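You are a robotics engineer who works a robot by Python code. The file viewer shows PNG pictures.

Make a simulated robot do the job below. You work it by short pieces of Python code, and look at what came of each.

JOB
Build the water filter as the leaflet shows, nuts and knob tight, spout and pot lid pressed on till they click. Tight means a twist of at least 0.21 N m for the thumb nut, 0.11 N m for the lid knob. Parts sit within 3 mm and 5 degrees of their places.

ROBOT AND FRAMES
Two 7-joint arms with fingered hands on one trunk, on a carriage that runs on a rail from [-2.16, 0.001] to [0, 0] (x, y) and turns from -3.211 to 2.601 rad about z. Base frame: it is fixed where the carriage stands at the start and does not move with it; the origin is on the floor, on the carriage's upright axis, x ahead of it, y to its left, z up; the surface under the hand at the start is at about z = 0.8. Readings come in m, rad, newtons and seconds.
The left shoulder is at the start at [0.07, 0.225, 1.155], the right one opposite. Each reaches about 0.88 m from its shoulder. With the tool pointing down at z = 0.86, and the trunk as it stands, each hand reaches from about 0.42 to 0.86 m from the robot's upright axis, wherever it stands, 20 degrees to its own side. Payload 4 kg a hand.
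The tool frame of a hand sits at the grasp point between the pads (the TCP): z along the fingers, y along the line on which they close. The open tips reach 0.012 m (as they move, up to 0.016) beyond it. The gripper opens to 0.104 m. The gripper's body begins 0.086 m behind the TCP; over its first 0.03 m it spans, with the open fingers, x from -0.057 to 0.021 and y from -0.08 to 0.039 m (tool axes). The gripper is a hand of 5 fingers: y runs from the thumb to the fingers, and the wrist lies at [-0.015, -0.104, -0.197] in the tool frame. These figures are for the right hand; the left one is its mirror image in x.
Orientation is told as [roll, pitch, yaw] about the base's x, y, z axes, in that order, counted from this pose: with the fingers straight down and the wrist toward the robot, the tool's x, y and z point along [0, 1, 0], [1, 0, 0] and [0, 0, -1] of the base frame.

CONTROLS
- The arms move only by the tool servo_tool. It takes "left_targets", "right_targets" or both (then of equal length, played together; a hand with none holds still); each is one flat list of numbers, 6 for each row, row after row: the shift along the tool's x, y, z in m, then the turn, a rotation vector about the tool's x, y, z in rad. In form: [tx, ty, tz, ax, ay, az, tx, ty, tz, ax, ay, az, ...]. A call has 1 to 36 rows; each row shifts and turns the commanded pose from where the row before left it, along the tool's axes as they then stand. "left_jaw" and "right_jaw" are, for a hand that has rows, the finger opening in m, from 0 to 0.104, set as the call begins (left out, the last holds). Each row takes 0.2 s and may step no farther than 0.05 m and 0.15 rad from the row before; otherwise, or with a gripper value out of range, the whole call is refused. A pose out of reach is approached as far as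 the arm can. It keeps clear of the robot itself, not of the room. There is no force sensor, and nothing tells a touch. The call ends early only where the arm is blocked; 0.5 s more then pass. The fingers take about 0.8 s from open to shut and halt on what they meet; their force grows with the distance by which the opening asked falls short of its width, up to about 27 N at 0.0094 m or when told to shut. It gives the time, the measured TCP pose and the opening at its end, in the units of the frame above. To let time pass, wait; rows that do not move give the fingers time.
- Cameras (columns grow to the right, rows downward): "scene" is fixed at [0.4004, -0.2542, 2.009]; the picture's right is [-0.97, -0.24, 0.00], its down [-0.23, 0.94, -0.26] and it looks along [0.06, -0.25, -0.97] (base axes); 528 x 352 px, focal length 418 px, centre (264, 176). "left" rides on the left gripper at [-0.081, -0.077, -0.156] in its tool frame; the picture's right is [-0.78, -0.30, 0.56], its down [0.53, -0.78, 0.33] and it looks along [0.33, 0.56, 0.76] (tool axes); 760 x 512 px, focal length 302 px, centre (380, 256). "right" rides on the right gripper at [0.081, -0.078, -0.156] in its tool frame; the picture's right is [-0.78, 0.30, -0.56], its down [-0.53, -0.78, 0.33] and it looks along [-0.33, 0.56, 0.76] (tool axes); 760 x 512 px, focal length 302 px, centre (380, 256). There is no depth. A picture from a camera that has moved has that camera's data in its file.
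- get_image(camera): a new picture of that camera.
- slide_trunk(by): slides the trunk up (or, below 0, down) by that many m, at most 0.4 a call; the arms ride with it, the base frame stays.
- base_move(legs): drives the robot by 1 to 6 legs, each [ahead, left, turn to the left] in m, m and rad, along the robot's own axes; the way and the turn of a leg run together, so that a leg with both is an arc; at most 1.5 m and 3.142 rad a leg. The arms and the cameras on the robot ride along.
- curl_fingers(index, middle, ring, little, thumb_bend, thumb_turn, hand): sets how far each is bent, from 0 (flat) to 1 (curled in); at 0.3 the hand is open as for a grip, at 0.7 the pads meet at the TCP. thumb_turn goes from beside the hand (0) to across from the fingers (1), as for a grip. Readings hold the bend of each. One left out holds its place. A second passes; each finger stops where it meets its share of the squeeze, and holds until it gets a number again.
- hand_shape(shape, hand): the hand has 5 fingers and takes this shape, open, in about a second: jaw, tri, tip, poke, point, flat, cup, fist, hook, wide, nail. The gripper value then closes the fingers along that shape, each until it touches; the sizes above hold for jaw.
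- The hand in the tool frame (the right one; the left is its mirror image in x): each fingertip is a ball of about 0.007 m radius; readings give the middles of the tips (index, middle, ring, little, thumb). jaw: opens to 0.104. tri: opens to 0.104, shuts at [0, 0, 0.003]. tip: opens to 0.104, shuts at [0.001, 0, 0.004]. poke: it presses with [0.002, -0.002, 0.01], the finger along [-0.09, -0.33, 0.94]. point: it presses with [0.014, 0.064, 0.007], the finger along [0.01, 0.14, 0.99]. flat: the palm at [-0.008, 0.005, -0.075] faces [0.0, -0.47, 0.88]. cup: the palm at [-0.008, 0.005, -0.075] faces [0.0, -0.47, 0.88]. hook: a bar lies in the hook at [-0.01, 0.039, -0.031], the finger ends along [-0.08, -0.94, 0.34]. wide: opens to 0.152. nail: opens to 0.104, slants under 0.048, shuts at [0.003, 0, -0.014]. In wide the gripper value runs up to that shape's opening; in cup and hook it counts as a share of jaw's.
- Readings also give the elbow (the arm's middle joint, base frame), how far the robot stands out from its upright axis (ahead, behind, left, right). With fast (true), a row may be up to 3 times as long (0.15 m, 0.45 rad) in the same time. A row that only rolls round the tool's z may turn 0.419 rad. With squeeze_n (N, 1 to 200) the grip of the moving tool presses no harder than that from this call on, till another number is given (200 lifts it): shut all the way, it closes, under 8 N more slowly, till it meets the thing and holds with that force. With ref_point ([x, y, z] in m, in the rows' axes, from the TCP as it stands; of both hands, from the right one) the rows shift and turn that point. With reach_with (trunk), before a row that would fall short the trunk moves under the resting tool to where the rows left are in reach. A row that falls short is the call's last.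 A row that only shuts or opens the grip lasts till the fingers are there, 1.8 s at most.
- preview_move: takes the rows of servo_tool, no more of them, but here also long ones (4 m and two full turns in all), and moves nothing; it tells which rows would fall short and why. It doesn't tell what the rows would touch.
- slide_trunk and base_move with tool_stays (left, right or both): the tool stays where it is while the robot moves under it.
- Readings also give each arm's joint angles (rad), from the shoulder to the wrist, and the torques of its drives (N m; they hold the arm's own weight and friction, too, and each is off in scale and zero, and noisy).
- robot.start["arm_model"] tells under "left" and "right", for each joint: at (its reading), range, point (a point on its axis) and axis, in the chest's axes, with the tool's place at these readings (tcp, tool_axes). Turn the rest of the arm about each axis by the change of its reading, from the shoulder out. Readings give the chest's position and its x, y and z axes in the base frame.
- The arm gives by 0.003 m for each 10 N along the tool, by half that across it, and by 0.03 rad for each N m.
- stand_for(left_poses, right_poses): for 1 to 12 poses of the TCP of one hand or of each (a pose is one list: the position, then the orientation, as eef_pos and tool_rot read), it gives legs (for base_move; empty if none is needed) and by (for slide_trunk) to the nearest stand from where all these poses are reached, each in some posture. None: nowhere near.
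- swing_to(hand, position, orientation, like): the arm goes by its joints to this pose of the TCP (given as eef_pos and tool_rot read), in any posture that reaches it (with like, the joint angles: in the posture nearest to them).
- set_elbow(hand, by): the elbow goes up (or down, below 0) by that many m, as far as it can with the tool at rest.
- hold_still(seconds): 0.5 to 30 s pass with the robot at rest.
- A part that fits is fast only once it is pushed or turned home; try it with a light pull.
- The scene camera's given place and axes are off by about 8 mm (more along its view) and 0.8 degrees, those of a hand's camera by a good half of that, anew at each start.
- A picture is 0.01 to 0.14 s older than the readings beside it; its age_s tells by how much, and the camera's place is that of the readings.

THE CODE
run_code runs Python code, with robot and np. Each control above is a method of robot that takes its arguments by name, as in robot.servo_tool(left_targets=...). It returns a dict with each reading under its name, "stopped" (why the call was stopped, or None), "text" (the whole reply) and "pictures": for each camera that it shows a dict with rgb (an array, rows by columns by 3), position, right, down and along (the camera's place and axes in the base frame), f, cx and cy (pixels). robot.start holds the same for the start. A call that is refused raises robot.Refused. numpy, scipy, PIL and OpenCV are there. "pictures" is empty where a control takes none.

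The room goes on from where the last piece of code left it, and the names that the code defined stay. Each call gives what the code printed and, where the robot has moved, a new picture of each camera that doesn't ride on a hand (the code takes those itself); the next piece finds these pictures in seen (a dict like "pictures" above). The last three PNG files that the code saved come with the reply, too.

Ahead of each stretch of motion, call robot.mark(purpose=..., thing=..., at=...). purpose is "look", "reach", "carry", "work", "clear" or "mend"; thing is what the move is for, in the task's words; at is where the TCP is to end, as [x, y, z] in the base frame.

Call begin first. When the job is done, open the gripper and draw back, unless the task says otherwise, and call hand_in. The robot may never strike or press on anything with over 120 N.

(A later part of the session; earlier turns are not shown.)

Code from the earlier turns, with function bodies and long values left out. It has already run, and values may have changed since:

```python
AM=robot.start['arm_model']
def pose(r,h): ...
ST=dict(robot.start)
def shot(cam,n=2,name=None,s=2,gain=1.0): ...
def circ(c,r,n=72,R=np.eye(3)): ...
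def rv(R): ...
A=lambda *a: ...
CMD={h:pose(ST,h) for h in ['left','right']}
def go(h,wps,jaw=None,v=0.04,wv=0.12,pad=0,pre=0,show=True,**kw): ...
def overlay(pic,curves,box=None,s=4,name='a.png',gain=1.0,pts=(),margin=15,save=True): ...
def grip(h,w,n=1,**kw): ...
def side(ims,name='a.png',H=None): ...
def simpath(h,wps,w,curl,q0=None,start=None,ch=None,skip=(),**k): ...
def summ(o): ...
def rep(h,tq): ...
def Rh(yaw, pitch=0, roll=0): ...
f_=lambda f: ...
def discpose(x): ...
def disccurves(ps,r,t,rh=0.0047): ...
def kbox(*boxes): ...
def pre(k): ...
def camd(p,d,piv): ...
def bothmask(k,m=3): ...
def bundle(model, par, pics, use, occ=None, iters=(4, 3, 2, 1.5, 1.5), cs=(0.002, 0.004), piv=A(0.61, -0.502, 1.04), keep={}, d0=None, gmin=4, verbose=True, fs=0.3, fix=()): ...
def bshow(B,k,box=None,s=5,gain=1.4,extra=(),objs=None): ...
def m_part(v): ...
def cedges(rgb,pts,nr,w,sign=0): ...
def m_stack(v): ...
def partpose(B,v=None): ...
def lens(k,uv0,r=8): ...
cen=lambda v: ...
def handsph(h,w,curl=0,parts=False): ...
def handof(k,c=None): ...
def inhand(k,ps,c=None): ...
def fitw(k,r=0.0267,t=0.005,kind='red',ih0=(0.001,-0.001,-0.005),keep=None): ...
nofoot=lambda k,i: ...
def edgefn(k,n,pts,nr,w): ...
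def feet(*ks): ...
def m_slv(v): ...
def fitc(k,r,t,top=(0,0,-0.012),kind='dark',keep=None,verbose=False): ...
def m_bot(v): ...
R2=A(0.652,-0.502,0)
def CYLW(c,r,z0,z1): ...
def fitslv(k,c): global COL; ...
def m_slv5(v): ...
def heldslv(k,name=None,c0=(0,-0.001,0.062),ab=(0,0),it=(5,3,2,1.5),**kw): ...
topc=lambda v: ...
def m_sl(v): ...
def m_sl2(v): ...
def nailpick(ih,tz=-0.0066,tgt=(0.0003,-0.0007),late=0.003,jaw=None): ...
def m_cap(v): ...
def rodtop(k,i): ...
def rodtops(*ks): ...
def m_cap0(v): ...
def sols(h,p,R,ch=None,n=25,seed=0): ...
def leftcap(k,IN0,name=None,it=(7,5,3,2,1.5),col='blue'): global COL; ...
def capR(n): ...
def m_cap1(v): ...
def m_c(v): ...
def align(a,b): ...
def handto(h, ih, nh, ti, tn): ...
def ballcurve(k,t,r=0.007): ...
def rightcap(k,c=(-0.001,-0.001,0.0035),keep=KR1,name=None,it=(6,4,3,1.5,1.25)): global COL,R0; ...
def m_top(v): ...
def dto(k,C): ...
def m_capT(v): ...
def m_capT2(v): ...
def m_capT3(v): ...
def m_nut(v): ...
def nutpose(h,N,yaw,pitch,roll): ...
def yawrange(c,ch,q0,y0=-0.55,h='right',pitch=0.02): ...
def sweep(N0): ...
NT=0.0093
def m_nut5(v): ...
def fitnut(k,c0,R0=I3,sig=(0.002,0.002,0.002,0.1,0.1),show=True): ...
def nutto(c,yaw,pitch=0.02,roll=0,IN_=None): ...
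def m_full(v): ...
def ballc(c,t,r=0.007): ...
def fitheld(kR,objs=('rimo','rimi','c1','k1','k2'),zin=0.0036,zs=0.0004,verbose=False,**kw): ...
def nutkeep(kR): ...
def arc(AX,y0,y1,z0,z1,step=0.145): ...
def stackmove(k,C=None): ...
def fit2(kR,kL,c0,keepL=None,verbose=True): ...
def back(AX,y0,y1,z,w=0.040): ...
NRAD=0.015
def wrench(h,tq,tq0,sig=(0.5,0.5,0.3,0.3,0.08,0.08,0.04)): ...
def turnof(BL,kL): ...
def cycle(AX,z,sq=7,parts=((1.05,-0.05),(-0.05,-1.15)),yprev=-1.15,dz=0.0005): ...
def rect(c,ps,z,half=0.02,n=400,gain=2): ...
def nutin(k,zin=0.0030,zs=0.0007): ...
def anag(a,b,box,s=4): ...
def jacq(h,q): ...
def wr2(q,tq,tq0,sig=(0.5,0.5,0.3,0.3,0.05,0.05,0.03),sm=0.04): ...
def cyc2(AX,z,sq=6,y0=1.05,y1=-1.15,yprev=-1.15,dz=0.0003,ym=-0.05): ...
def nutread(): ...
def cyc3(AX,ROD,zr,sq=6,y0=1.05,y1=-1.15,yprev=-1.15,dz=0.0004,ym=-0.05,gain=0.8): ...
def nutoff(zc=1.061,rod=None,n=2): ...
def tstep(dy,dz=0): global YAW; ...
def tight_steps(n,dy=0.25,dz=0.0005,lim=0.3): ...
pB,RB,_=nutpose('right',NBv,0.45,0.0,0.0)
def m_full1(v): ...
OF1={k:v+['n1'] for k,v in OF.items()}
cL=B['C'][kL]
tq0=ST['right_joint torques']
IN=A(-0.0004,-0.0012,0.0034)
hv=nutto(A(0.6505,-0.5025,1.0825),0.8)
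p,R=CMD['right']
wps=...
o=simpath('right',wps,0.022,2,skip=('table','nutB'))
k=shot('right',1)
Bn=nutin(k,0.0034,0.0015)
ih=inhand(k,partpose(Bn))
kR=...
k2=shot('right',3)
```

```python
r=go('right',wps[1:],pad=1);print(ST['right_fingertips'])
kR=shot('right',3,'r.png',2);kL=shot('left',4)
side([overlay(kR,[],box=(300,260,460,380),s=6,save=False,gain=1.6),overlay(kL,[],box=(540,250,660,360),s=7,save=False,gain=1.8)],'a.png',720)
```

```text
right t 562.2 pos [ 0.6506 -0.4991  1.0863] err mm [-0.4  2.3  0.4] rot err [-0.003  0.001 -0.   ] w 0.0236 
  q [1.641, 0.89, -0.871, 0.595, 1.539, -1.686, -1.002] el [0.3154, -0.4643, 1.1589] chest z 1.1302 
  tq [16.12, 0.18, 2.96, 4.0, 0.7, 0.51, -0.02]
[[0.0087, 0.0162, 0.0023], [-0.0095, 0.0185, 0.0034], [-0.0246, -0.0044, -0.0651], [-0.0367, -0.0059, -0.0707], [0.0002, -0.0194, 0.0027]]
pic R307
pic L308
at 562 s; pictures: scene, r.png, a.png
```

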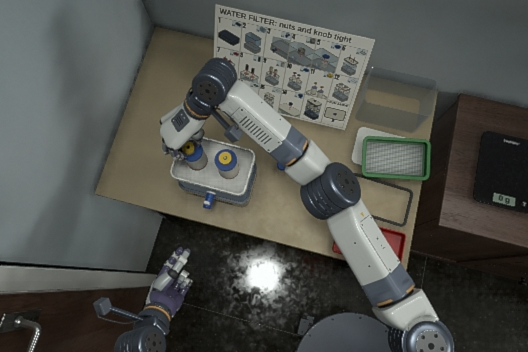

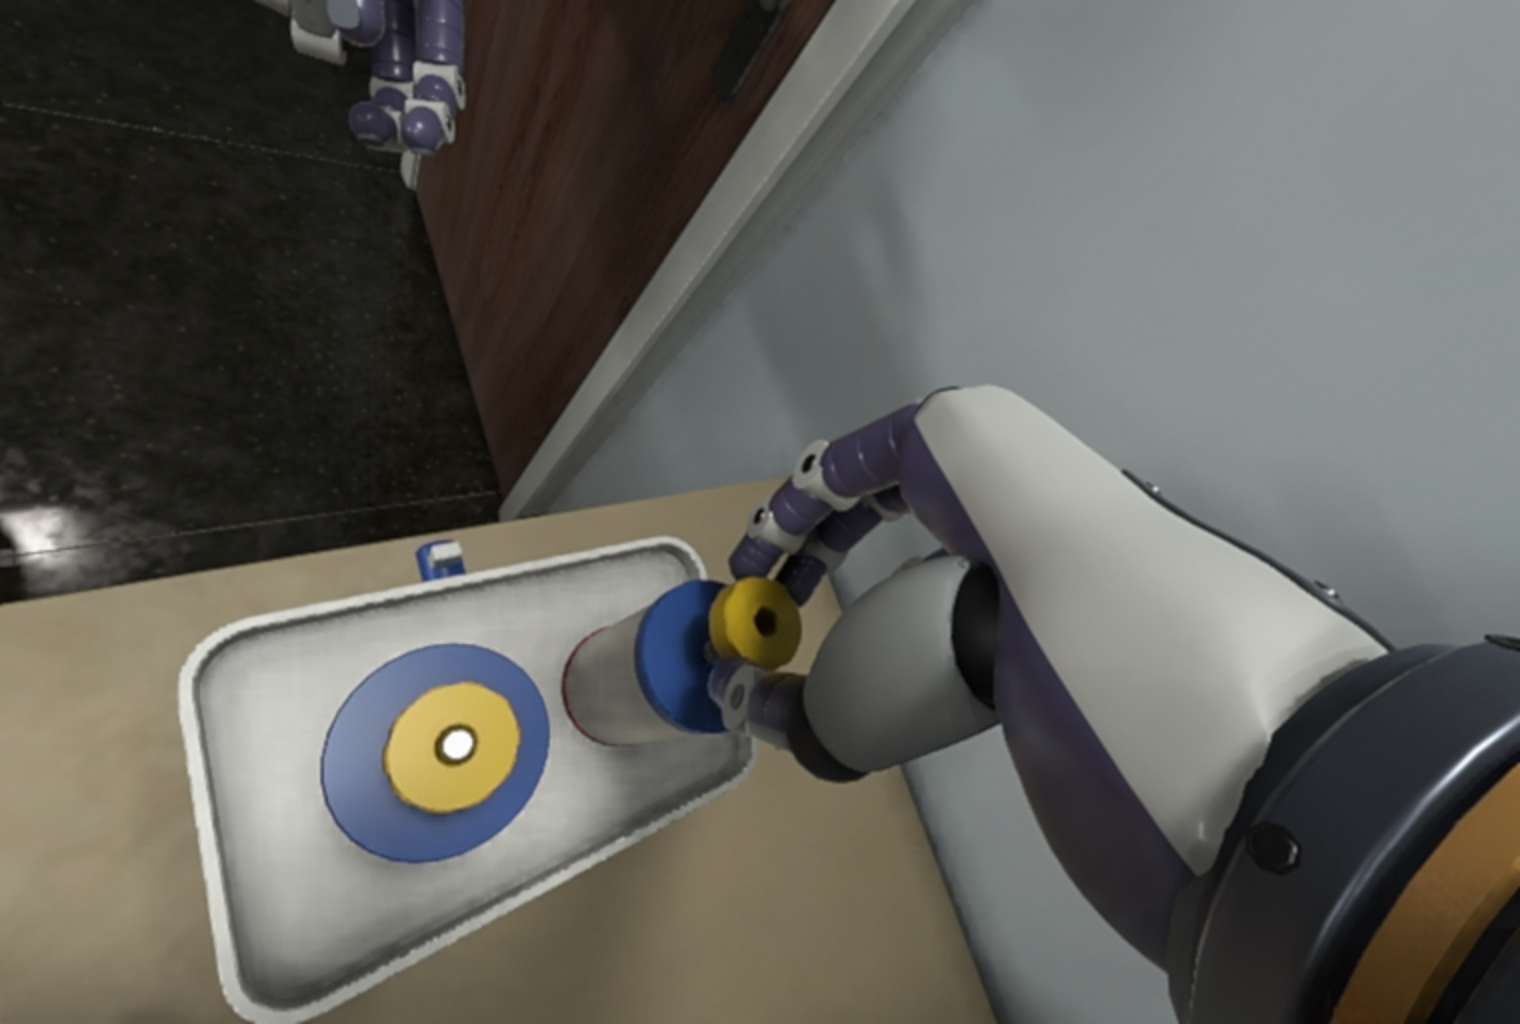

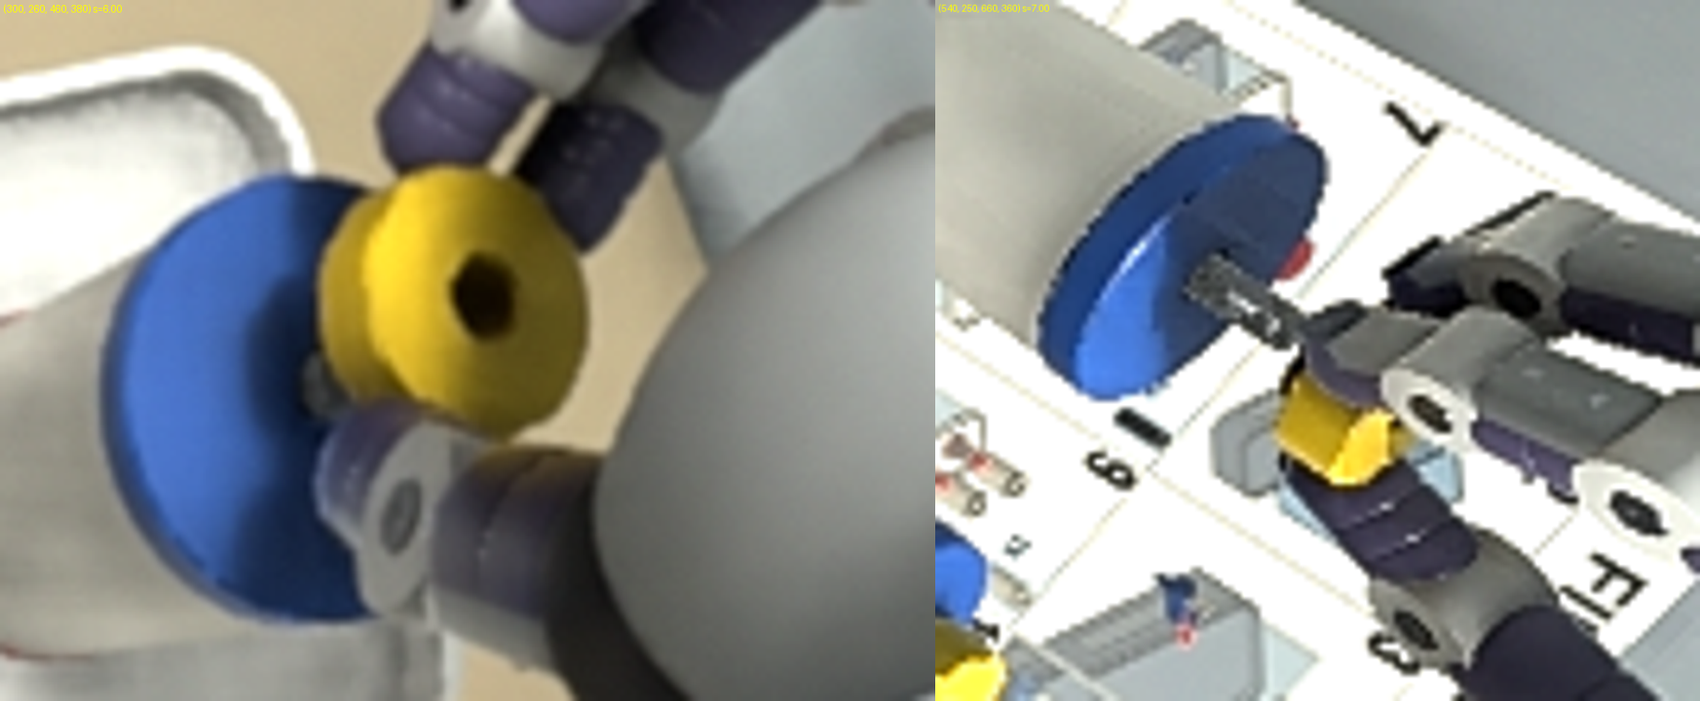

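```python
def regR(kR,objs=('rimo','rimi','c2','k1','k2','n1'),verbose=False):
    d0=np.r_[0.001,0,0,0,0,0.013]
    return bundle(m_full1,dict(kz=(1.0477,0.0001)),[kR],{kR:list(objs)},OF1,keep={kR:nutkeep(kR)},verbose=verbose,d0={kR:d0})
def fitheld2(kR,zin=0.0034,zs=0.0004,verbose=False):
    global NRAD
    p,R=handof(kR);B=regR(kR,verbose=verbose)
    C=B['C'][kR];hp,hR=handof(kR,C)
    c0=p+R@A(IN[0],IN[1],zin);NRAD=0.0147
    par=dict(x=(c0[0],0.002),y=(c0[1],0.002),z=(c0[2],zs),a=(0,0.06),b=(0,0.06))
    Bn=bundle(m_nut5,par,[kR],{kR:['part','nh']},{},cs=(1e-5,1e-5),piv=c0,verbose=verbose);NRAD=0.015
    ih=inhand(kR,partpose(Bn));ps=(hp+hR@ih[0],hR@ih[1])
    print('hand true',hp.round(4),'read',pose(ST,'right')[0],'in hand',(ih[0]*1000).round(1),ih[1][:,2].round(3),'nut',ps[0].round(4),ps[1][:,2].round(3),'off',((ps[0]-R2)*1000).round(1)[:2])
    return ps,B,Bn
ps,B,Bn=fitheld2(kR,verbose=True)
BL=bundle(m_full1,dict(kz=(1.0477,0.0001)),[kL],{kL:['rimo','rimi','c1','c2','k1','k2','n1']},OF1,nomask=(kL,),d0={kL:dto(kL,cL)})
c=BL['C'][kL]
side([bshow(B,kR,box=(150,250,420,512),s=3),overlay(c,disccurves(ps,NRAD,NT)[:2]+[circ(ps[0]-ps[1][:,2]*0.009,0.009,R=ps[1]),circ(R2+A(0,0,1.0682),0.0039)],box=(565,275,630,330),s=13,save=False,gain=1.5)],'a.png',715)
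```

```text
kz=1.0483±0.0002
{'R307': [2.9, 0.8, 0.2, -0.4, 4.0, 14.0]} [('R307', 'rimo', 169, 0.2), ('R307', 'rimi', 180, 0.3), ('R307', 'c2', 21, 0.18), ('R307', 'k1', 200, 0.42), ('R307', 'k2', 101, 0.25), ('R307', 'n1', 107, 0.4)]
x=0.6487±0.0005  y=-0.4998±0.0001  z=1.0826±0.0007  a=0.0453±0.0332  b=0.0253±0.0258
{'R307': [0.0, -0.0, -0.0, -0.0, -0.0, 0.0]} [('R307', 'part', 46, 0.14), ('R307', 'nh', 26, 0.34)]
hand true [ 0.6527 -0.4976  1.0854] read [ 0.6506 -0.4991  1.0863] in hand [ 0.1 -1.3  2.8] [-0.048  0.004 -0.999] nut [ 0.6517 -0.4984  1.0826] [ 0.03  -0.045  0.999] off [-0.3  3.6]
kz=1.0474±0.0001
{'L308': [3.1, 1.9, -2.6, 1.9, 0.4, 14.7]} [('L308', 'rimo', 146, 0.17), ('L308', 'rimi', 148, 0.23), ('L308', 'c1', 60, 0.13), ('L308', 'c2', 65, 0.11), ('L308', 'k1', 60, 0.23), ('L308', 'k2', 78, 0.14), ('L308', 'n1', 37, 0.28)]
at 562 s; pictures: a.png
```

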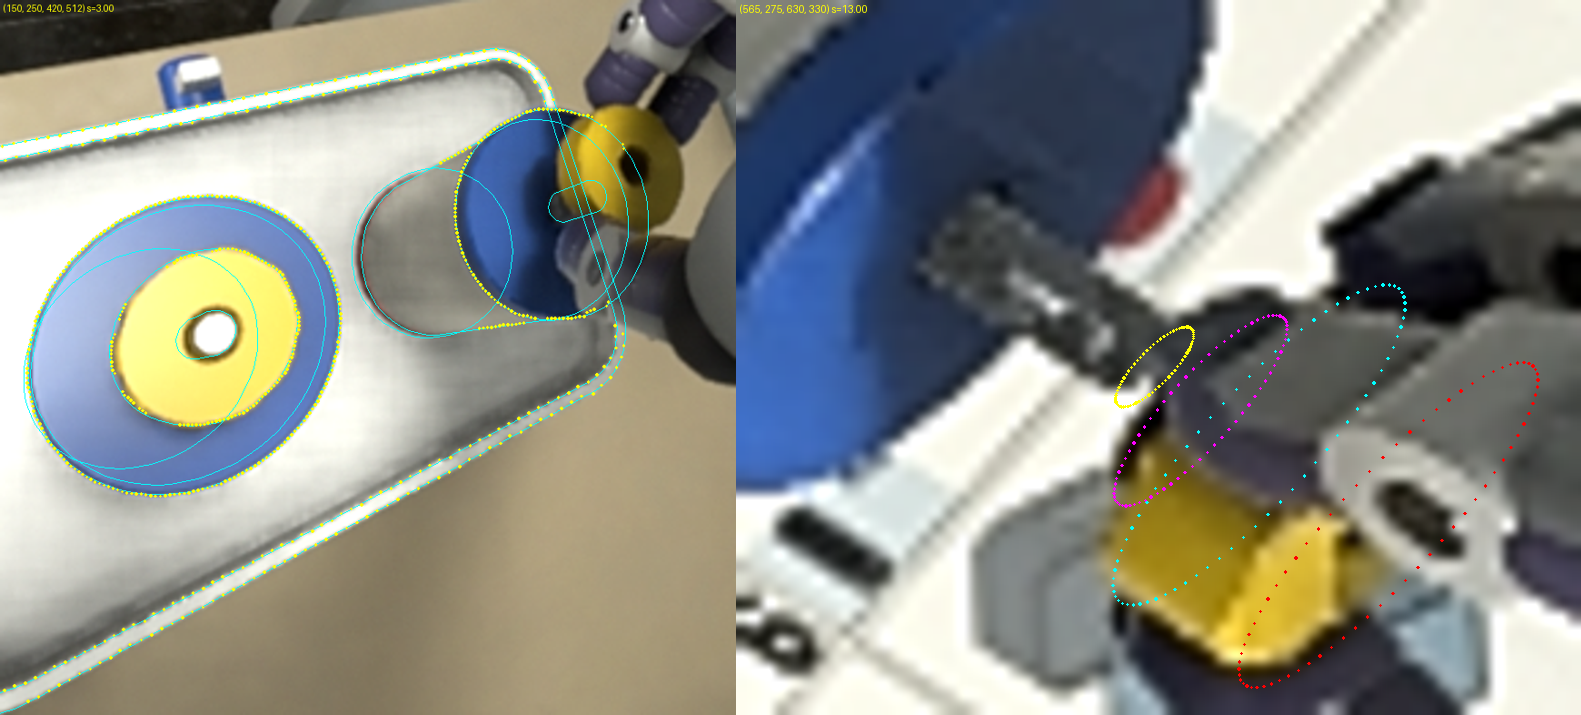

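```python
p,R=CMD['right']
r=go('right',[(p+A(-0.0006,-0.0032,-0.0005),R)],pad=1)
kR=shot('right',3);kL=shot('left',4)
def fitboth(kR,kL,c0,rod=2):
    par=dict(x=(c0[0],0.001),y=(c0[1],0.001),z=(c0[2],0.0015),a=(0,0.03),b=(0,0.03),k1x=(0,0.0006),k1y=(0,0.0006))
    OO={k:v+['part'] for k,v in OF1.items()}
    B=bundle(m_full1,par,[kR,kL],{kR:['rimo','rimi','c2','k1','k2','n1','part','nh'],kL:['rimo','rimi','c1','c2','k1','k2','n1']},OO,nomask=(kL,),d0={kL:dto(kL,cL),kR:np.r_[0.002,0,0,0,0,0.013]},verbose=False)
    return B
ps,B,Bn=fitheld2(kR,zin=0.0043,zs=0.0001)
BL=bundle(m_full1,dict(kz=(1.0477,0.0001)),[kL],{kL:['rimo','rimi','c1','c2','k1','k2','n1']},OF1,nomask=(kL,),d0={kL:dto(kL,cL)},verbose=False)
c=BL['C'][kL]
B3=fitboth(kR,kL,ps[0]);print({k:round(float(v),4) for k,v in B3['v'].items()},handof(kR,B3['C'][kR])[0])
side([bshow(B3,kR,box=(300,270,420,380),s=7),overlay(c,disccurves(ps,NRAD,NT)[:2]+[circ(ps[0]-ps[1][:,2]*0.009,0.009,R=ps[1]),circ(R2+A(0,0,1.0682),0.0039)],box=(565,275,630,330),s=13,save=False,gain=1.5)],'a.png',715)
```

```text
right t 562.7 pos [ 0.6495 -0.5039  1.087 ] err mm [-0.9  0.7  1.6] rot err [-0.001  0.003  0.   ] w 0.0236 
  q [1.648, 0.885, -0.873, 0.572, 1.534, -1.689, -1.018] el [0.3164, -0.465, 1.1587] chest z 1.1302 
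  tq [16.59, 0.12, 2.63, 4.33, 0.61, 0.45, 0.07]
pic R309
pic L310
hand true [ 0.6525 -0.501   1.0849] read [ 0.6495 -0.5039  1.087 ] in hand [-0.6 -0.5  4.2] [-0.031 -0.018 -0.999] nut [ 0.6526 -0.5017  1.0807] [ 0.003 -0.049  0.999] off [0.6 0.3]
{'x': 0.6525, 'y': -0.5019, 'z': 1.0806, 'a': 0.0532, 'b': 0.0418, 'k1x': -0.0002, 'k1y': 0.0002} [ 0.6523 -0.5011  1.085 ]
at 563 s; pictures: scene, a.png
```

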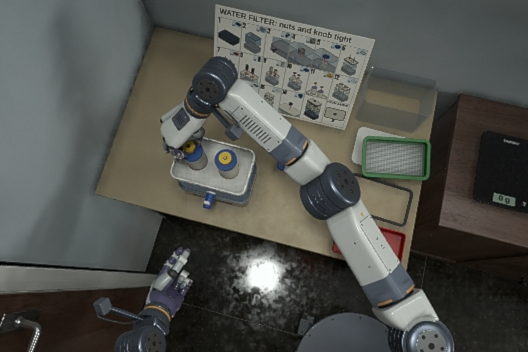

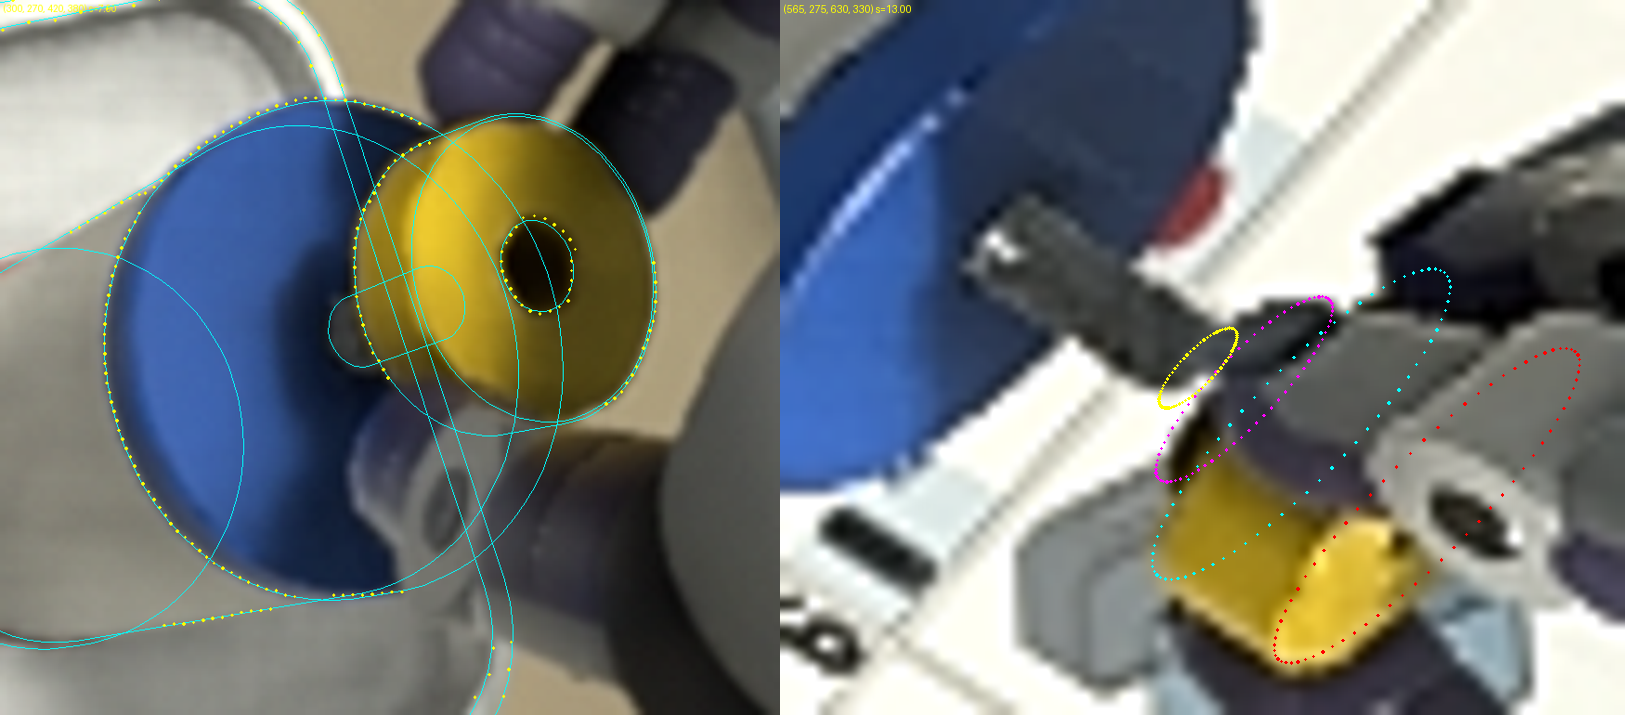

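```python
p,R=CMD['right'];tq0=ST['right_joint torques']
r=go('right',[(p+A(-0.0002,-0.0003,-0.008),R,0.002)],pad=1,show=False);rep('right',tq0)
kR=shot('right',2);ps,B,Bn=fitheld2(kR,zin=0.0040,zs=0.0002)
if ps[0][2]<1.0745 and ps[1][2,2]>0.995:
    p,R=CMD['right']
    r=go('right',[(p+A(0,0,-0.009),R,0.003)],pad=1,show=False);rep('right',tq0)
    kR=shot('right',2);ps,B,Bn=fitheld2(kR,zin=0.0038,zs=0.0002)
kL=shot('left',3)
side([bshow(Bn,kR,box=(320,260,440,370),s=7),overlay(kL,[],box=(555,265,620,320),s=13,save=False,gain=1.8)],'a.png',700)
print(CMD['right'][0],ST['right_fingertips'])
```

```text
pos [ 0.6496 -0.5023  1.0794] err [-0.6  2.6  2. ] rot [-0.001  0.003  0.   ] F [-0.3  0.4  0. ] w 0.0236
pic R311
hand true [ 0.6525 -0.5009  1.0775] read [ 0.6496 -0.5023  1.0794] in hand [-0.3 -0.9  3.7] [-0.033 -0.017 -0.999] nut [ 0.6522 -0.5017  1.0738] [ 0.006 -0.049  0.999] off [0.2 0.3]
pos [ 0.6509 -0.5034  1.0695] err [0.7 1.5 1.1] rot [-0.001  0.003  0.   ] F [-0.5  1.1  0.9] w 0.0236
pic R312
hand true [ 0.6524 -0.5014  1.0685] read [ 0.6509 -0.5034  1.0695] in hand [-0.1 -0.8  3.6] [-0.004 -0.045 -0.999] nut [ 0.652  -0.502   1.0648] [-0.036 -0.049  0.998] off [-0.  0.]
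pic L313
[ 0.6502 -0.5049  1.0684] [[0.0089, 0.017, 0.0039], [-0.0095, 0.0185, 0.0034], [-0.0246, -0.0044, -0.0651], [-0.0367, -0.0059, -0.0707], [0.0002, -0.0194, 0.0027]]
at 565 s; pictures: scene, a.png
```

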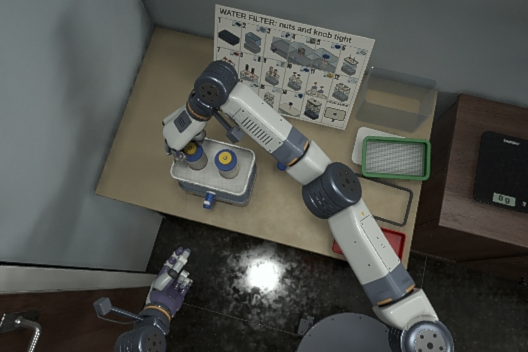

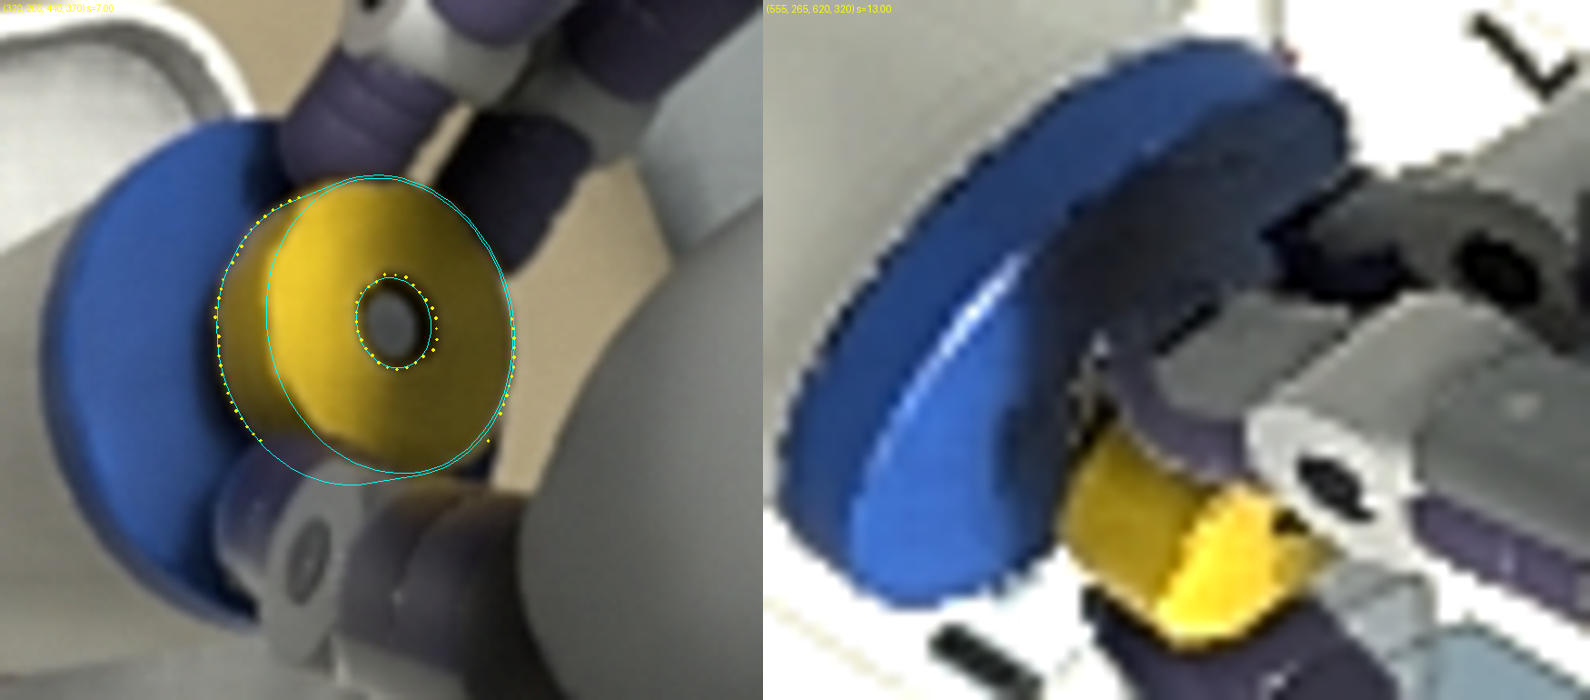

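```python
robot.mark(purpose='work',thing='second thumb nut (screw it down)',at=[0.652,-0.502,1.066])
IN=A(-0.0002,-0.0009,0.0036)
def arc2(A0,A1,y0,y1,step=0.147):
    n=int(np.ceil(abs(y1-y0)/step));return [nutto(A0+(A1-A0)*i/n,y0+(y1-y0)*i/n)+(0.05,0.15) for i in range(1,n+1)]
def stack2(k):
    B=bundle(m_full1,dict(kz=(1.0477,0.0001)),[k],{k:['rimo','rimi','c1','k1','c2']},OF1,nomask=(k,),d0={k:dto(k,cL)},verbose=False)
    c=B['C'][k];M=np.c_[cL['right'],cL['down'],cL['along']]@np.c_[c['right'],c['down'],c['along']].T
    x=R2+A(0,0,1.06);s=np.array(cL['position'])+M@(x-np.array(c['position']))-x
    return s,rv(M)
def handerr(zn):
    kR=shot('right',1);kL=shot('left',2)
    B=regR(kR,objs=('rimo','rimi','c2','k1','k2'));hp,hR=handof(kR,B['C'][kR]);s,M=stack2(kL)
    v=hR.T@(R2+A(0,0,zn)-hp)
    print('  t',ST['time_s'],'nut in hand',(v*1000).round(1),'stack shift',(s*1000).round(1),'turn',(M*1000).round(0),'tq',ST['right_joint torques'][3:])
    return v,hR,s,M,kR,kL
p,R=CMD['right'];AX0=p+R@IN;AX1=AX0+A(0.0005,0,-0.0015);ANG=0
go('right',arc2(AX0+A(0,0,-0.001),AX1,0.8,-1.5));ANG+=2.3
ZN=lambda:1.0648-0.000195*ANG
v,hR,s,M,kR,kL=handerr(ZN())
side([overlay(kR,[],box=(335,270,420,355),s=7,save=False,gain=2),overlay(kL,[],box=(555,265,620,320),s=12,save=False,gain=2)],'a.png',595)
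```

```text
right t 568.5 pos [ 0.6507 -0.5049  1.0681] err mm [0.2 1.6 1.2] rot err [-0.002 -0.     0.001] w 0.0237 
  q [1.564, 0.819, -1.072, 1.058, 0.572, -1.995, 1.414] el [0.3358, -0.4469, 1.1395] chest z 1.1288 
  tq [16.99, 2.25, 3.53, 1.76, -0.83, -0.62, -0.03]
pic R314
pic L315
  t 568.5 nut in hand [-0.5 -0.8  3.8] stack shift [-1.2 -1.5  0.3] turn [ 1. -0. -6.] tq [1.76, -0.83, -0.62, -0.03]
at 569 s; pictures: scene, a.png
```

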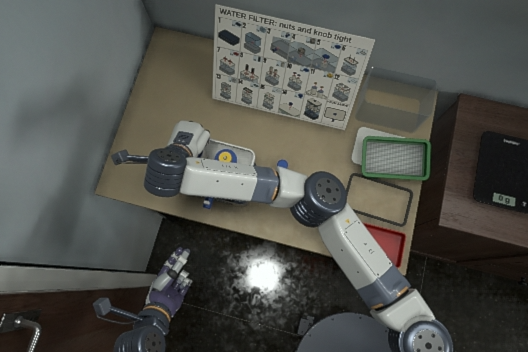

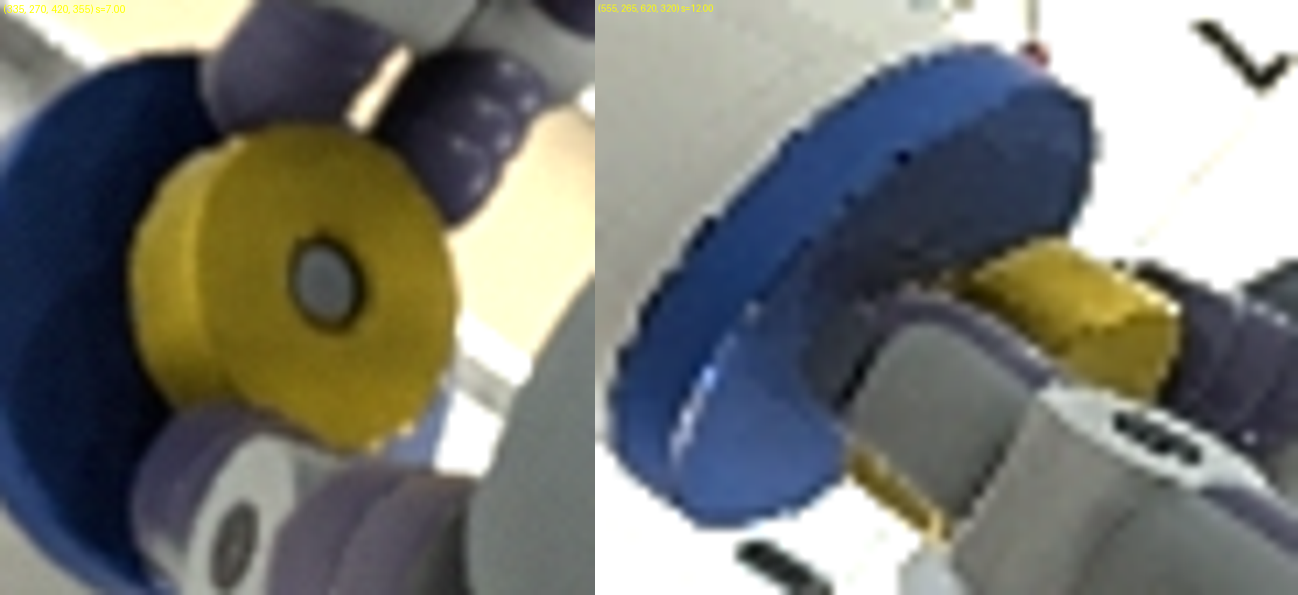

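```python
print(AM['right']['range'])
AX1=AX1+A(0.0006,0.0006,0);AX0=AX0+A(0,0,-0.0005)
def rewind(y0=0.85,yprev=-1.5,zin=0.0040):
    global AX0,AX1
    go('right',arc2(AX1+A(0,0,0.0005),AX0,yprev,y0),jaw=0.04,pre=2,show=False)
    v,hR,s,M,kR,kL=handerr(ZN())
    d=np.clip(hR@(v-A(0.0,-0.0009,zin)),-0.003,0.003);AX0=AX0+d;AX1=AX1+d*A(0.6,0.6,1)
    return s,M
def stroke(y0=0.85,y1=-1.5,sq=6):
    global AX0,AX1,ANG
    go('right',[nutto(AX0,y0)],jaw=0.0,squeeze_n=sq,pad=1,show=False)
    AX1[2]=AX0[2]-0.0012
    go('right',arc2(AX0,AX1,y0,y1),show=False);ANG+=y0-y1;AX0[2]-=0.0004
    v,hR,s,M,kR,kL=handerr(ZN())
    e=s+hR@(IN-v);e[2]=0
    tilt=A(M[1],-M[0],0)*0.2   # top displacement due to leaning
    AX1=AX1-np.clip(0.5*e,-0.002,0.002)
    return kR,kL,M
ims=[]
for i in range(3):
    rewind();kR,kL,M=stroke();print(i,round(ANG,2),AX0,AX1)
    ims.append(overlay(kR,[],box=(335,270,420,355),s=6,save=False,gain=2))
    if np.hypot(M[0],M[1])>0.015 or abs(M[2])>0.03:break
side(ims,'a.png',510)
```

```text
[[-1.15192, 2.96706], [-0.40143, 2.56563], [-2.56563, 2.56563], [0.03491, 2.51327], [-2.86234, 2.86234], [-2.00713, 2.00713], [-3.00197, 3.00197]]
pic R316
pic L317
  t 573.3 nut in hand [-0.8 -0.9  3.7] stack shift [-0.2 -1.1 -0.4] turn [ 1.  1. -5.] tq [4.83, 0.61, 0.57, 0.06]
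pic R318
pic L319
  t 578.5 nut in hand [-1.1 -1.   4. ] stack shift [-1.2 -1.6  0.2] turn [ 1. -0. -5.] tq [2.24, -0.65, -0.52, -0.1]
0 4.65 [ 0.6504 -0.5061  1.0642] [ 0.6514 -0.5045  1.0634]
pic R320
pic L321
  t 583.2 nut in hand [ 0.3 -0.4  3.3] stack shift [-0.6 -1.6 -0.4] turn [-0.  1. -3.] tq [4.61, 0.62, 0.46, 0.03]
pic R322
pic L323
  t 588.4 nut in hand [-0.7 -1.2  3. ] stack shift [-0.8 -0.3 -0.1] turn [1. 1. 1.] tq [2.38, -0.18, -0.16, -0.11]
1 7.0 [ 0.6505 -0.5056  1.0645] [ 0.6516 -0.5039  1.0637]
pic R324
pic L325
  t 593.1 nut in hand [ 0.5 -1.2  2.8] stack shift [-0.9 -0.6 -0.3] turn [0. 2. 2.] tq [4.49, 0.72, 0.47, 0.04]
pic R326
pic L327
  t 597.7 nut in hand [-0.3 -0.8  4.6] stack shift [-0.8 -0.5 -0.1] turn [ 2.  1. -1.] tq [2.44, -0.43, -0.3, -0.07]
2 9.35 [ 0.6499 -0.5055  1.0653] [ 0.6516 -0.5036  1.0645]
at 598 s; pictures: scene, a.png
```

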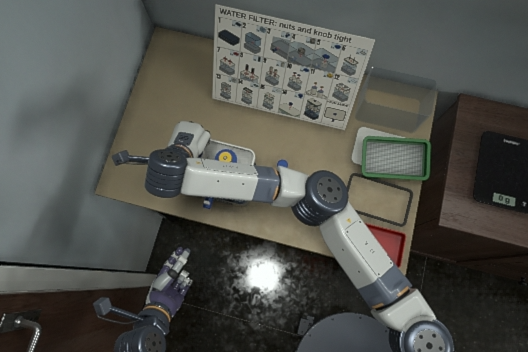

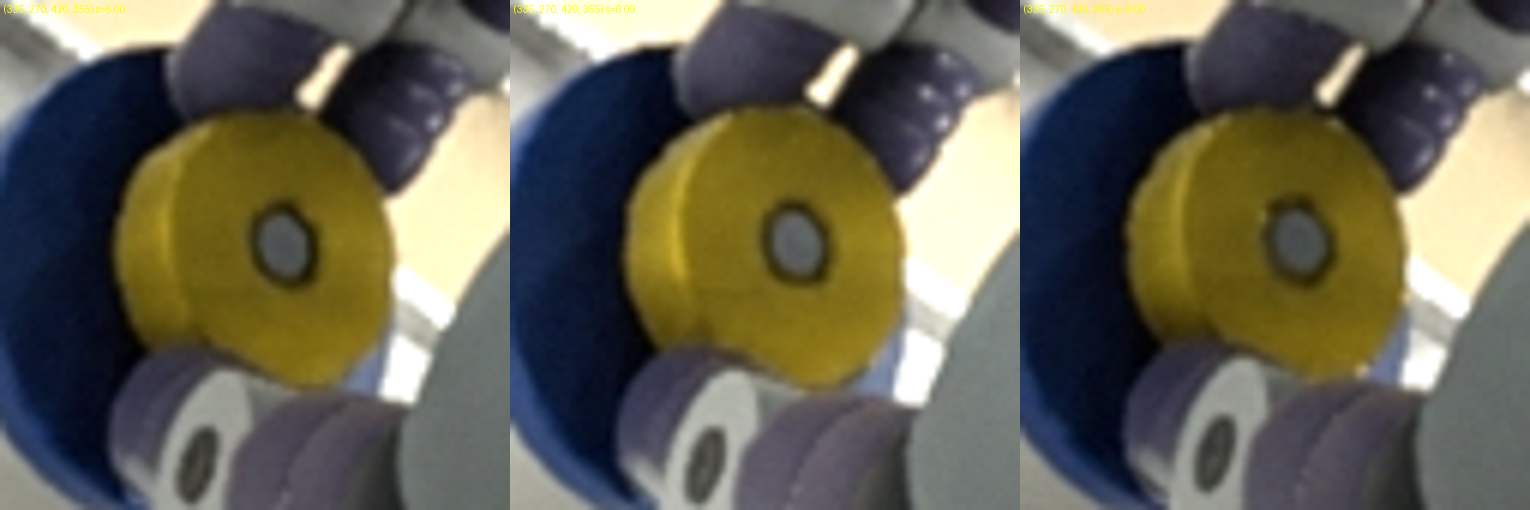

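```python
ims=[]
for i in range(4):
    rewind(zin=0.0038);kR,kL,M=stroke();print(i,round(ANG,2),AX0,AX1)
    ims.append(overlay(kR,[],box=(335,270,420,355),s=5,save=False,gain=2))
    if np.hypot(M[0],M[1])>0.015 or abs(M[2])>0.03 or ST['right_joint torques'][6]>0.1:break
side(ims,'a.png',425)
side([overlay(kL,[],box=(555,265,620,320),s=12,save=False,gain=2),overlay('R285',[],box=(335,270,420,355),s=7,save=False,gain=2)],'b.png',595)
```

```text
pic R328
pic L329
  t 602.6 nut in hand [-0.1 -1.   3.6] stack shift [-0.9 -0.7 -0.3] turn [1. 1. 1.] tq [3.87, 0.62, 0.45, 0.08]
pic R330
pic L331
  t 607.9 nut in hand [-1.1 -0.3  3.7] stack shift [-0.6 -0.8 -0.2] turn [ 2.  2. -4.] tq [2.41, -0.26, -0.12, 0.03]
0 11.7 [ 0.6499 -0.5057  1.0651] [ 0.6516 -0.5037  1.0643]
pic R332
pic L333
  t 612.8 nut in hand [ 0.2 -1.4  2.7] stack shift [-0.8 -0.9 -0.3] turn [ 1.  1. -2.] tq [4.63, 0.59, 0.58, 0.05]
pic R334
pic L335
  t 617.7 nut in hand [-1.  -1.   4.7] stack shift [-1.1 -0.2  0. ] turn [1. 1. 1.] tq [2.08, -0.24, -0.75, -0.17]
1 14.05 [ 0.6495 -0.506   1.0658] [ 0.6514 -0.5037  1.065 ]
pic R336
pic L337
  t 622.5 nut in hand [-0.4  0.8  4.1] stack shift [-0.5  0.1 -0.4] turn [-0.  1.  2.] tq [4.32, 0.61, 0.57, 0.05]
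pic R338
pic L339
  t 627.4 nut in hand [-1.2 -1.5  4. ] stack shift [-0.4  0.8 -0.1] turn [0. 1. 6.] tq [2.59, -0.04, 0.17, 0.04]
2 16.4 [ 0.6508 -0.505   1.0651] [ 0.6519 -0.5033  1.0643]
pic R340
pic L341
  t 632.3 nut in hand [ 0.1 -1.6  2.5] stack shift [-0.6  0.5 -0.3] turn [-1.  2.  7.] tq [3.83, 0.58, 0.59, 0.05]
pic R342
pic L343
  t 636.7 nut in hand [-1.  -1.3  4.7] stack shift [-0.8  0.1 -0.2] turn [1. 1. 3.] tq [2.45, 0.04, 0.18, 0.04]
3 18.75 [ 0.6503 -0.5055  1.066 ] [ 0.6516 -0.5035  1.0652]
at 637 s; pictures: scene, a.png, b.png
```

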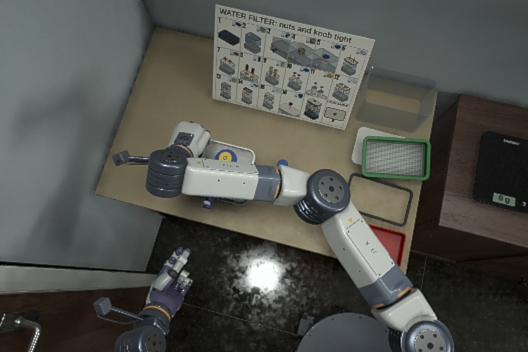

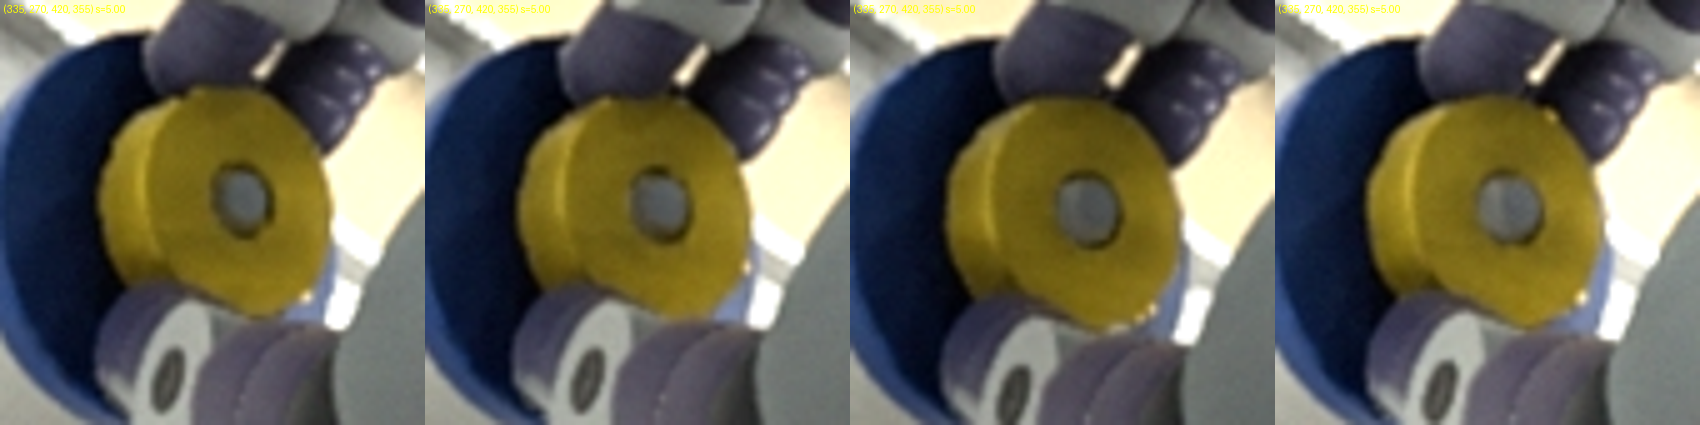

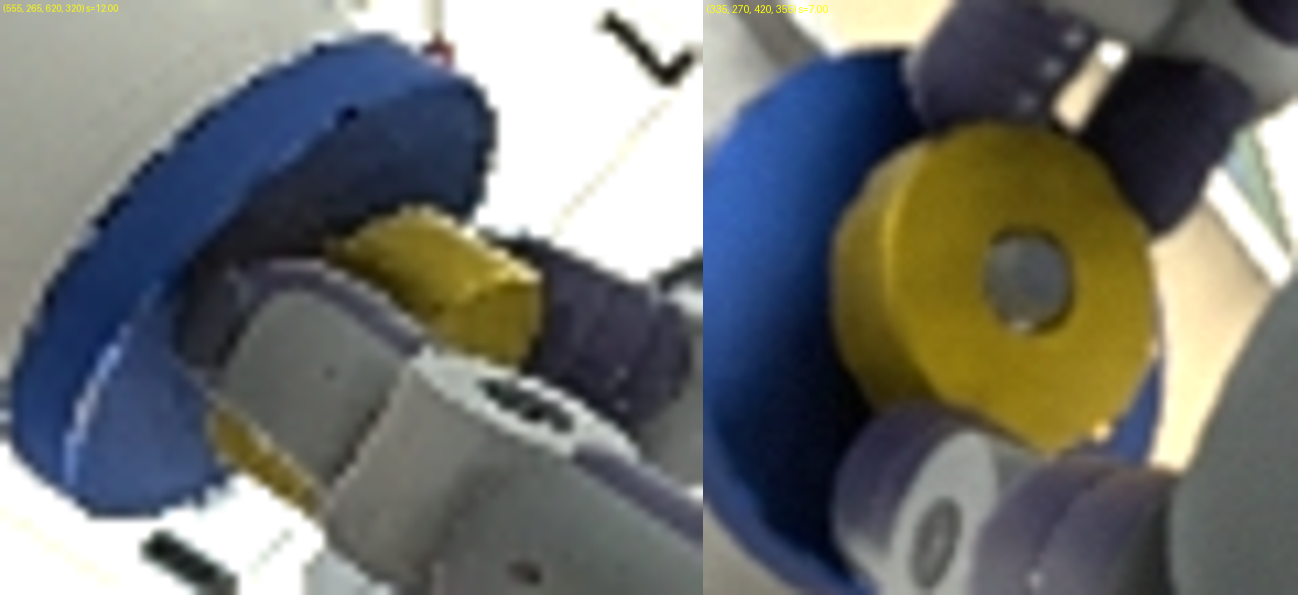

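```python
rewind(zin=0.0044)
robot.mark(purpose='work',thing='second thumb nut (tighten)',at=[0.652,-0.502,1.066])
AX=AX0.copy();YAW=0.85
go('right',[nutto(AX,YAW)],jaw=0.0,squeeze_n=18,pad=1,show=False)
S0=dict(ST);print(S0['right_joint torques'],S0['right_gripper_width'],np.array(S0['right_fingertips'])[[0,1,4]].tolist())
def tight2(steps,lim=0.27):
    global AX
    ims=[]
    for dy,dz in steps:
        AX[:2]+=(AX1-AX0)[:2]*dy/2.35
        kR,kL=tstep(dy,dz);ims.append(overlay(kR,[],box=(335,270,420,355),s=4,save=False,gain=2))
        s,M=stack2(kL);w=wr2(ST['right_joint angles'],ST['right_joint torques'],S0['right_joint torques'])[0];print('   wrench',w,'shift',(s*1000).round(1),'turn',(M*1000).round(0))
        if ST['right_joint torques'][6]>lim or abs(M[2])>0.035 or np.hypot(M[0],M[1])>0.014:break
    side(ims,'a.png',340);return kR,kL
kR,kL=tight2([(0.45,0.002),(0.3,0.0005),(0.25,0.0005),(0.25,0.0005)],lim=0.2)
```

```text
pic R344
pic L345
  t 641.5 nut in hand [-0.2 -0.3  3.6] stack shift [-0.6  0.4 -0.3] turn [-1.  1.  4.] tq [4.58, 0.62, 0.58, 0.08]
[15.87, 0.61, 2.84, 4.38, 0.63, 0.47, 0.05] 0.0269 [[0.0087, 0.0177, 0.0041], [-0.0089, 0.0186, 0.0037], [0.0003, -0.022, 0.0024]]
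pic R346
pic L347
yaw 0.4 643.8 [13.13, 0.93, 4.3, 2.8, 0.56, 0.79, 0.02] 0.0226 [[0.0096, 0.0163, 0.0036], [-0.0096, 0.0163, 0.0032], [-0.0006, -0.0204, 0.0015]] rot err [ 0.001 -0.001  0.005]
   wrench [ 1.61 -0.74 -0.4   0.05 -0.01  0.02] shift [-0.1  0.4 -0.5] turn [-3.  2.  4.]
pic R348
pic L349
yaw 0.1 645.0 [12.38, 1.7, 4.69, 2.81, 0.07, 0.95, 0.12] 0.0206 [[0.0087, 0.016, 0.0038], [-0.0096, 0.0163, 0.0032], [-0.0006, -0.0204, 0.0015]] rot err [ 0.004 -0.003  0.006]
   wrench [ 2.55 -2.32 -0.36  0.04 -0.01 -0.15] shift [-0.   0.  -0.9] turn [-4.  2.  3.]
pic R350
pic L351
yaw -0.15 645.9 [11.77, 1.08, 4.52, 2.38, 0.17, 0.75, 0.16] 0.0206 [[0.0087, 0.016, 0.0038], [-0.0096, 0.0163, 0.0032], [-0.0018, -0.0204, 0.0012]] rot err [ 0.001 -0.006  0.007]
   wrench [ 2.61 -1.97 -1.45  0.04 -0.   -0.16] shift [ 0.1  0.2 -0.9] turn [-4.  3.  3.]
pic R352
pic L353
yaw -0.4 646.9 [11.77, 0.69, 4.51, 1.52, -0.14, 0.58, 0.16] 0.0204 [[0.0087, 0.016, 0.0038], [-0.0096, 0.0163, 0.0032], [-0.0018, -0.0204, 0.0012]] rot err [ 0.    -0.002  0.005]
   wrench [ 2.82 -3.53 -2.04  0.03  0.01 -0.19] shift [ 0.1  0.1 -0.6] turn [-2.  2.  4.]
at 647 s; pictures: scene, a.png
```

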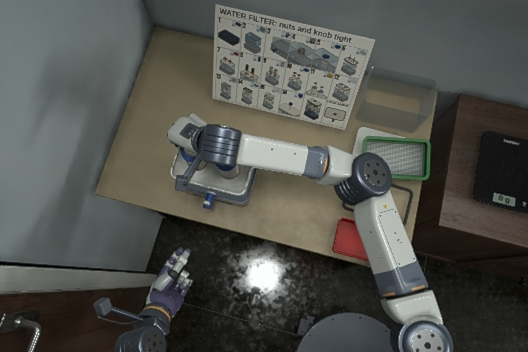

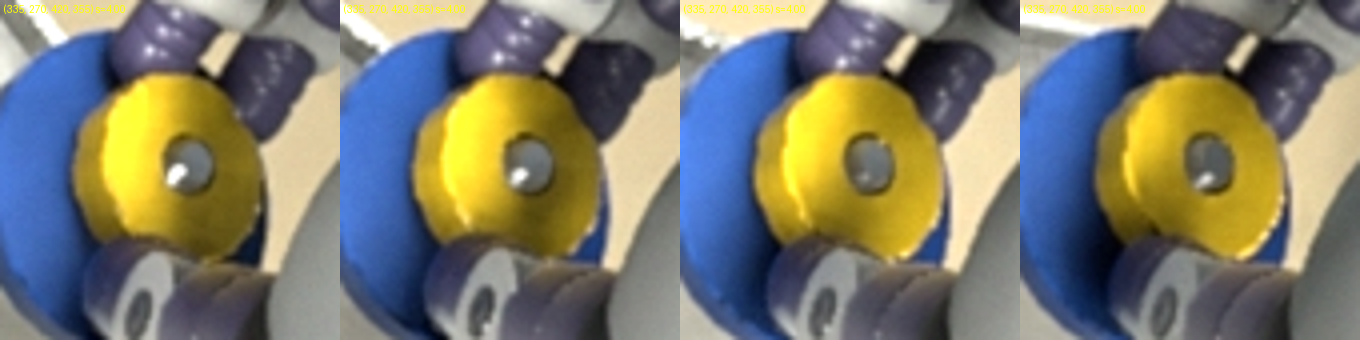

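```python
go('right',[],jaw=0.0,pre=1,squeeze_n=26,show=False);print(ST['right_gripper_width'],ST['right_joint torques'])
kR,kL=tight2([(0.2,0.0003),(0.2,0.0003),(0.2,0.0003)],lim=0.27)
```

```text
0.0192 [12.26, 0.33, 4.47, 1.66, 0.01, 0.57, 0.18]
pic R354
pic L355
yaw -0.6 648.2 [12.49, 1.04, 4.59, 1.98, -0.29, 0.76, 0.26] 0.0192 [[0.0095, 0.0157, 0.0046], [-0.0103, 0.0154, 0.0033], [-0.0019, -0.0193, 0.0018]] rot err [-0.005 -0.004  0.01 ]
   wrench [ 3.64 -3.92 -1.24  0.02  0.   -0.26] shift [-0.1 -0.1 -0.8] turn [-2.  3.  3.]
pic R356
pic L357
yaw -0.8 649.2 [13.39, 0.45, 4.46, 1.67, -0.37, 0.49, 0.31] 0.0198 [[0.0102, 0.0158, 0.0041], [-0.009, 0.0158, 0.0029], [-0.0019, -0.0193, 0.0018]] rot err [-0.005 -0.006  0.01 ]
   wrench [ 2.44 -4.17 -0.72  0.01  0.01 -0.34] shift [ 0.7  0.1 -0.9] turn [-1.  3. -5.]
at 649 s; pictures: scene, a.png
```

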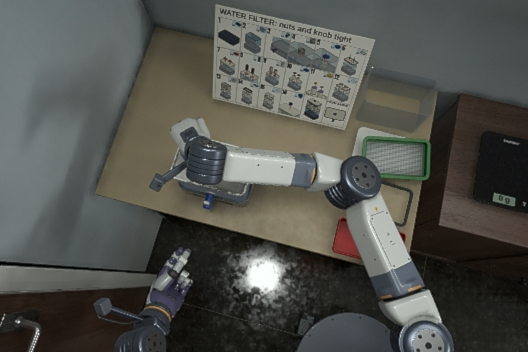

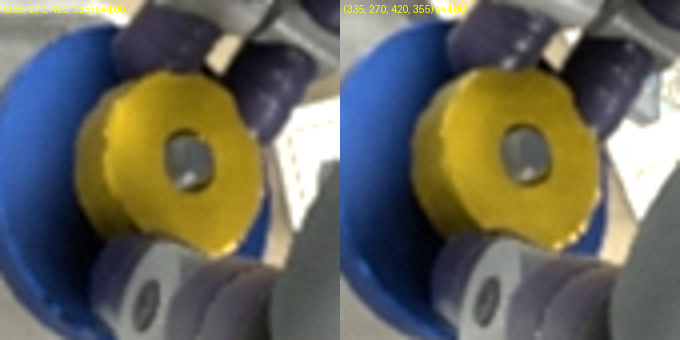

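```python
kR,kL=tight2([(0.14,0.0002)],lim=0.27)
```

```text
pic R358
pic L359
yaw -0.94 650.1 [13.27, 0.18, 4.1, 1.45, -0.06, 0.25, 0.25] 0.0195 [[0.0102, 0.0158, 0.0041], [-0.0104, 0.0159, 0.003], [-0.0006, -0.0184, 0.0017]] rot err [-0.003 -0.002  0.012]
   wrench [ 1.18 -3.51 -1.65  0.02  0.02 -0.3 ] shift [ 0.9  0.2 -0.8] turn [-0.  3. -5.]
at 650 s; pictures: scene, a.png
```

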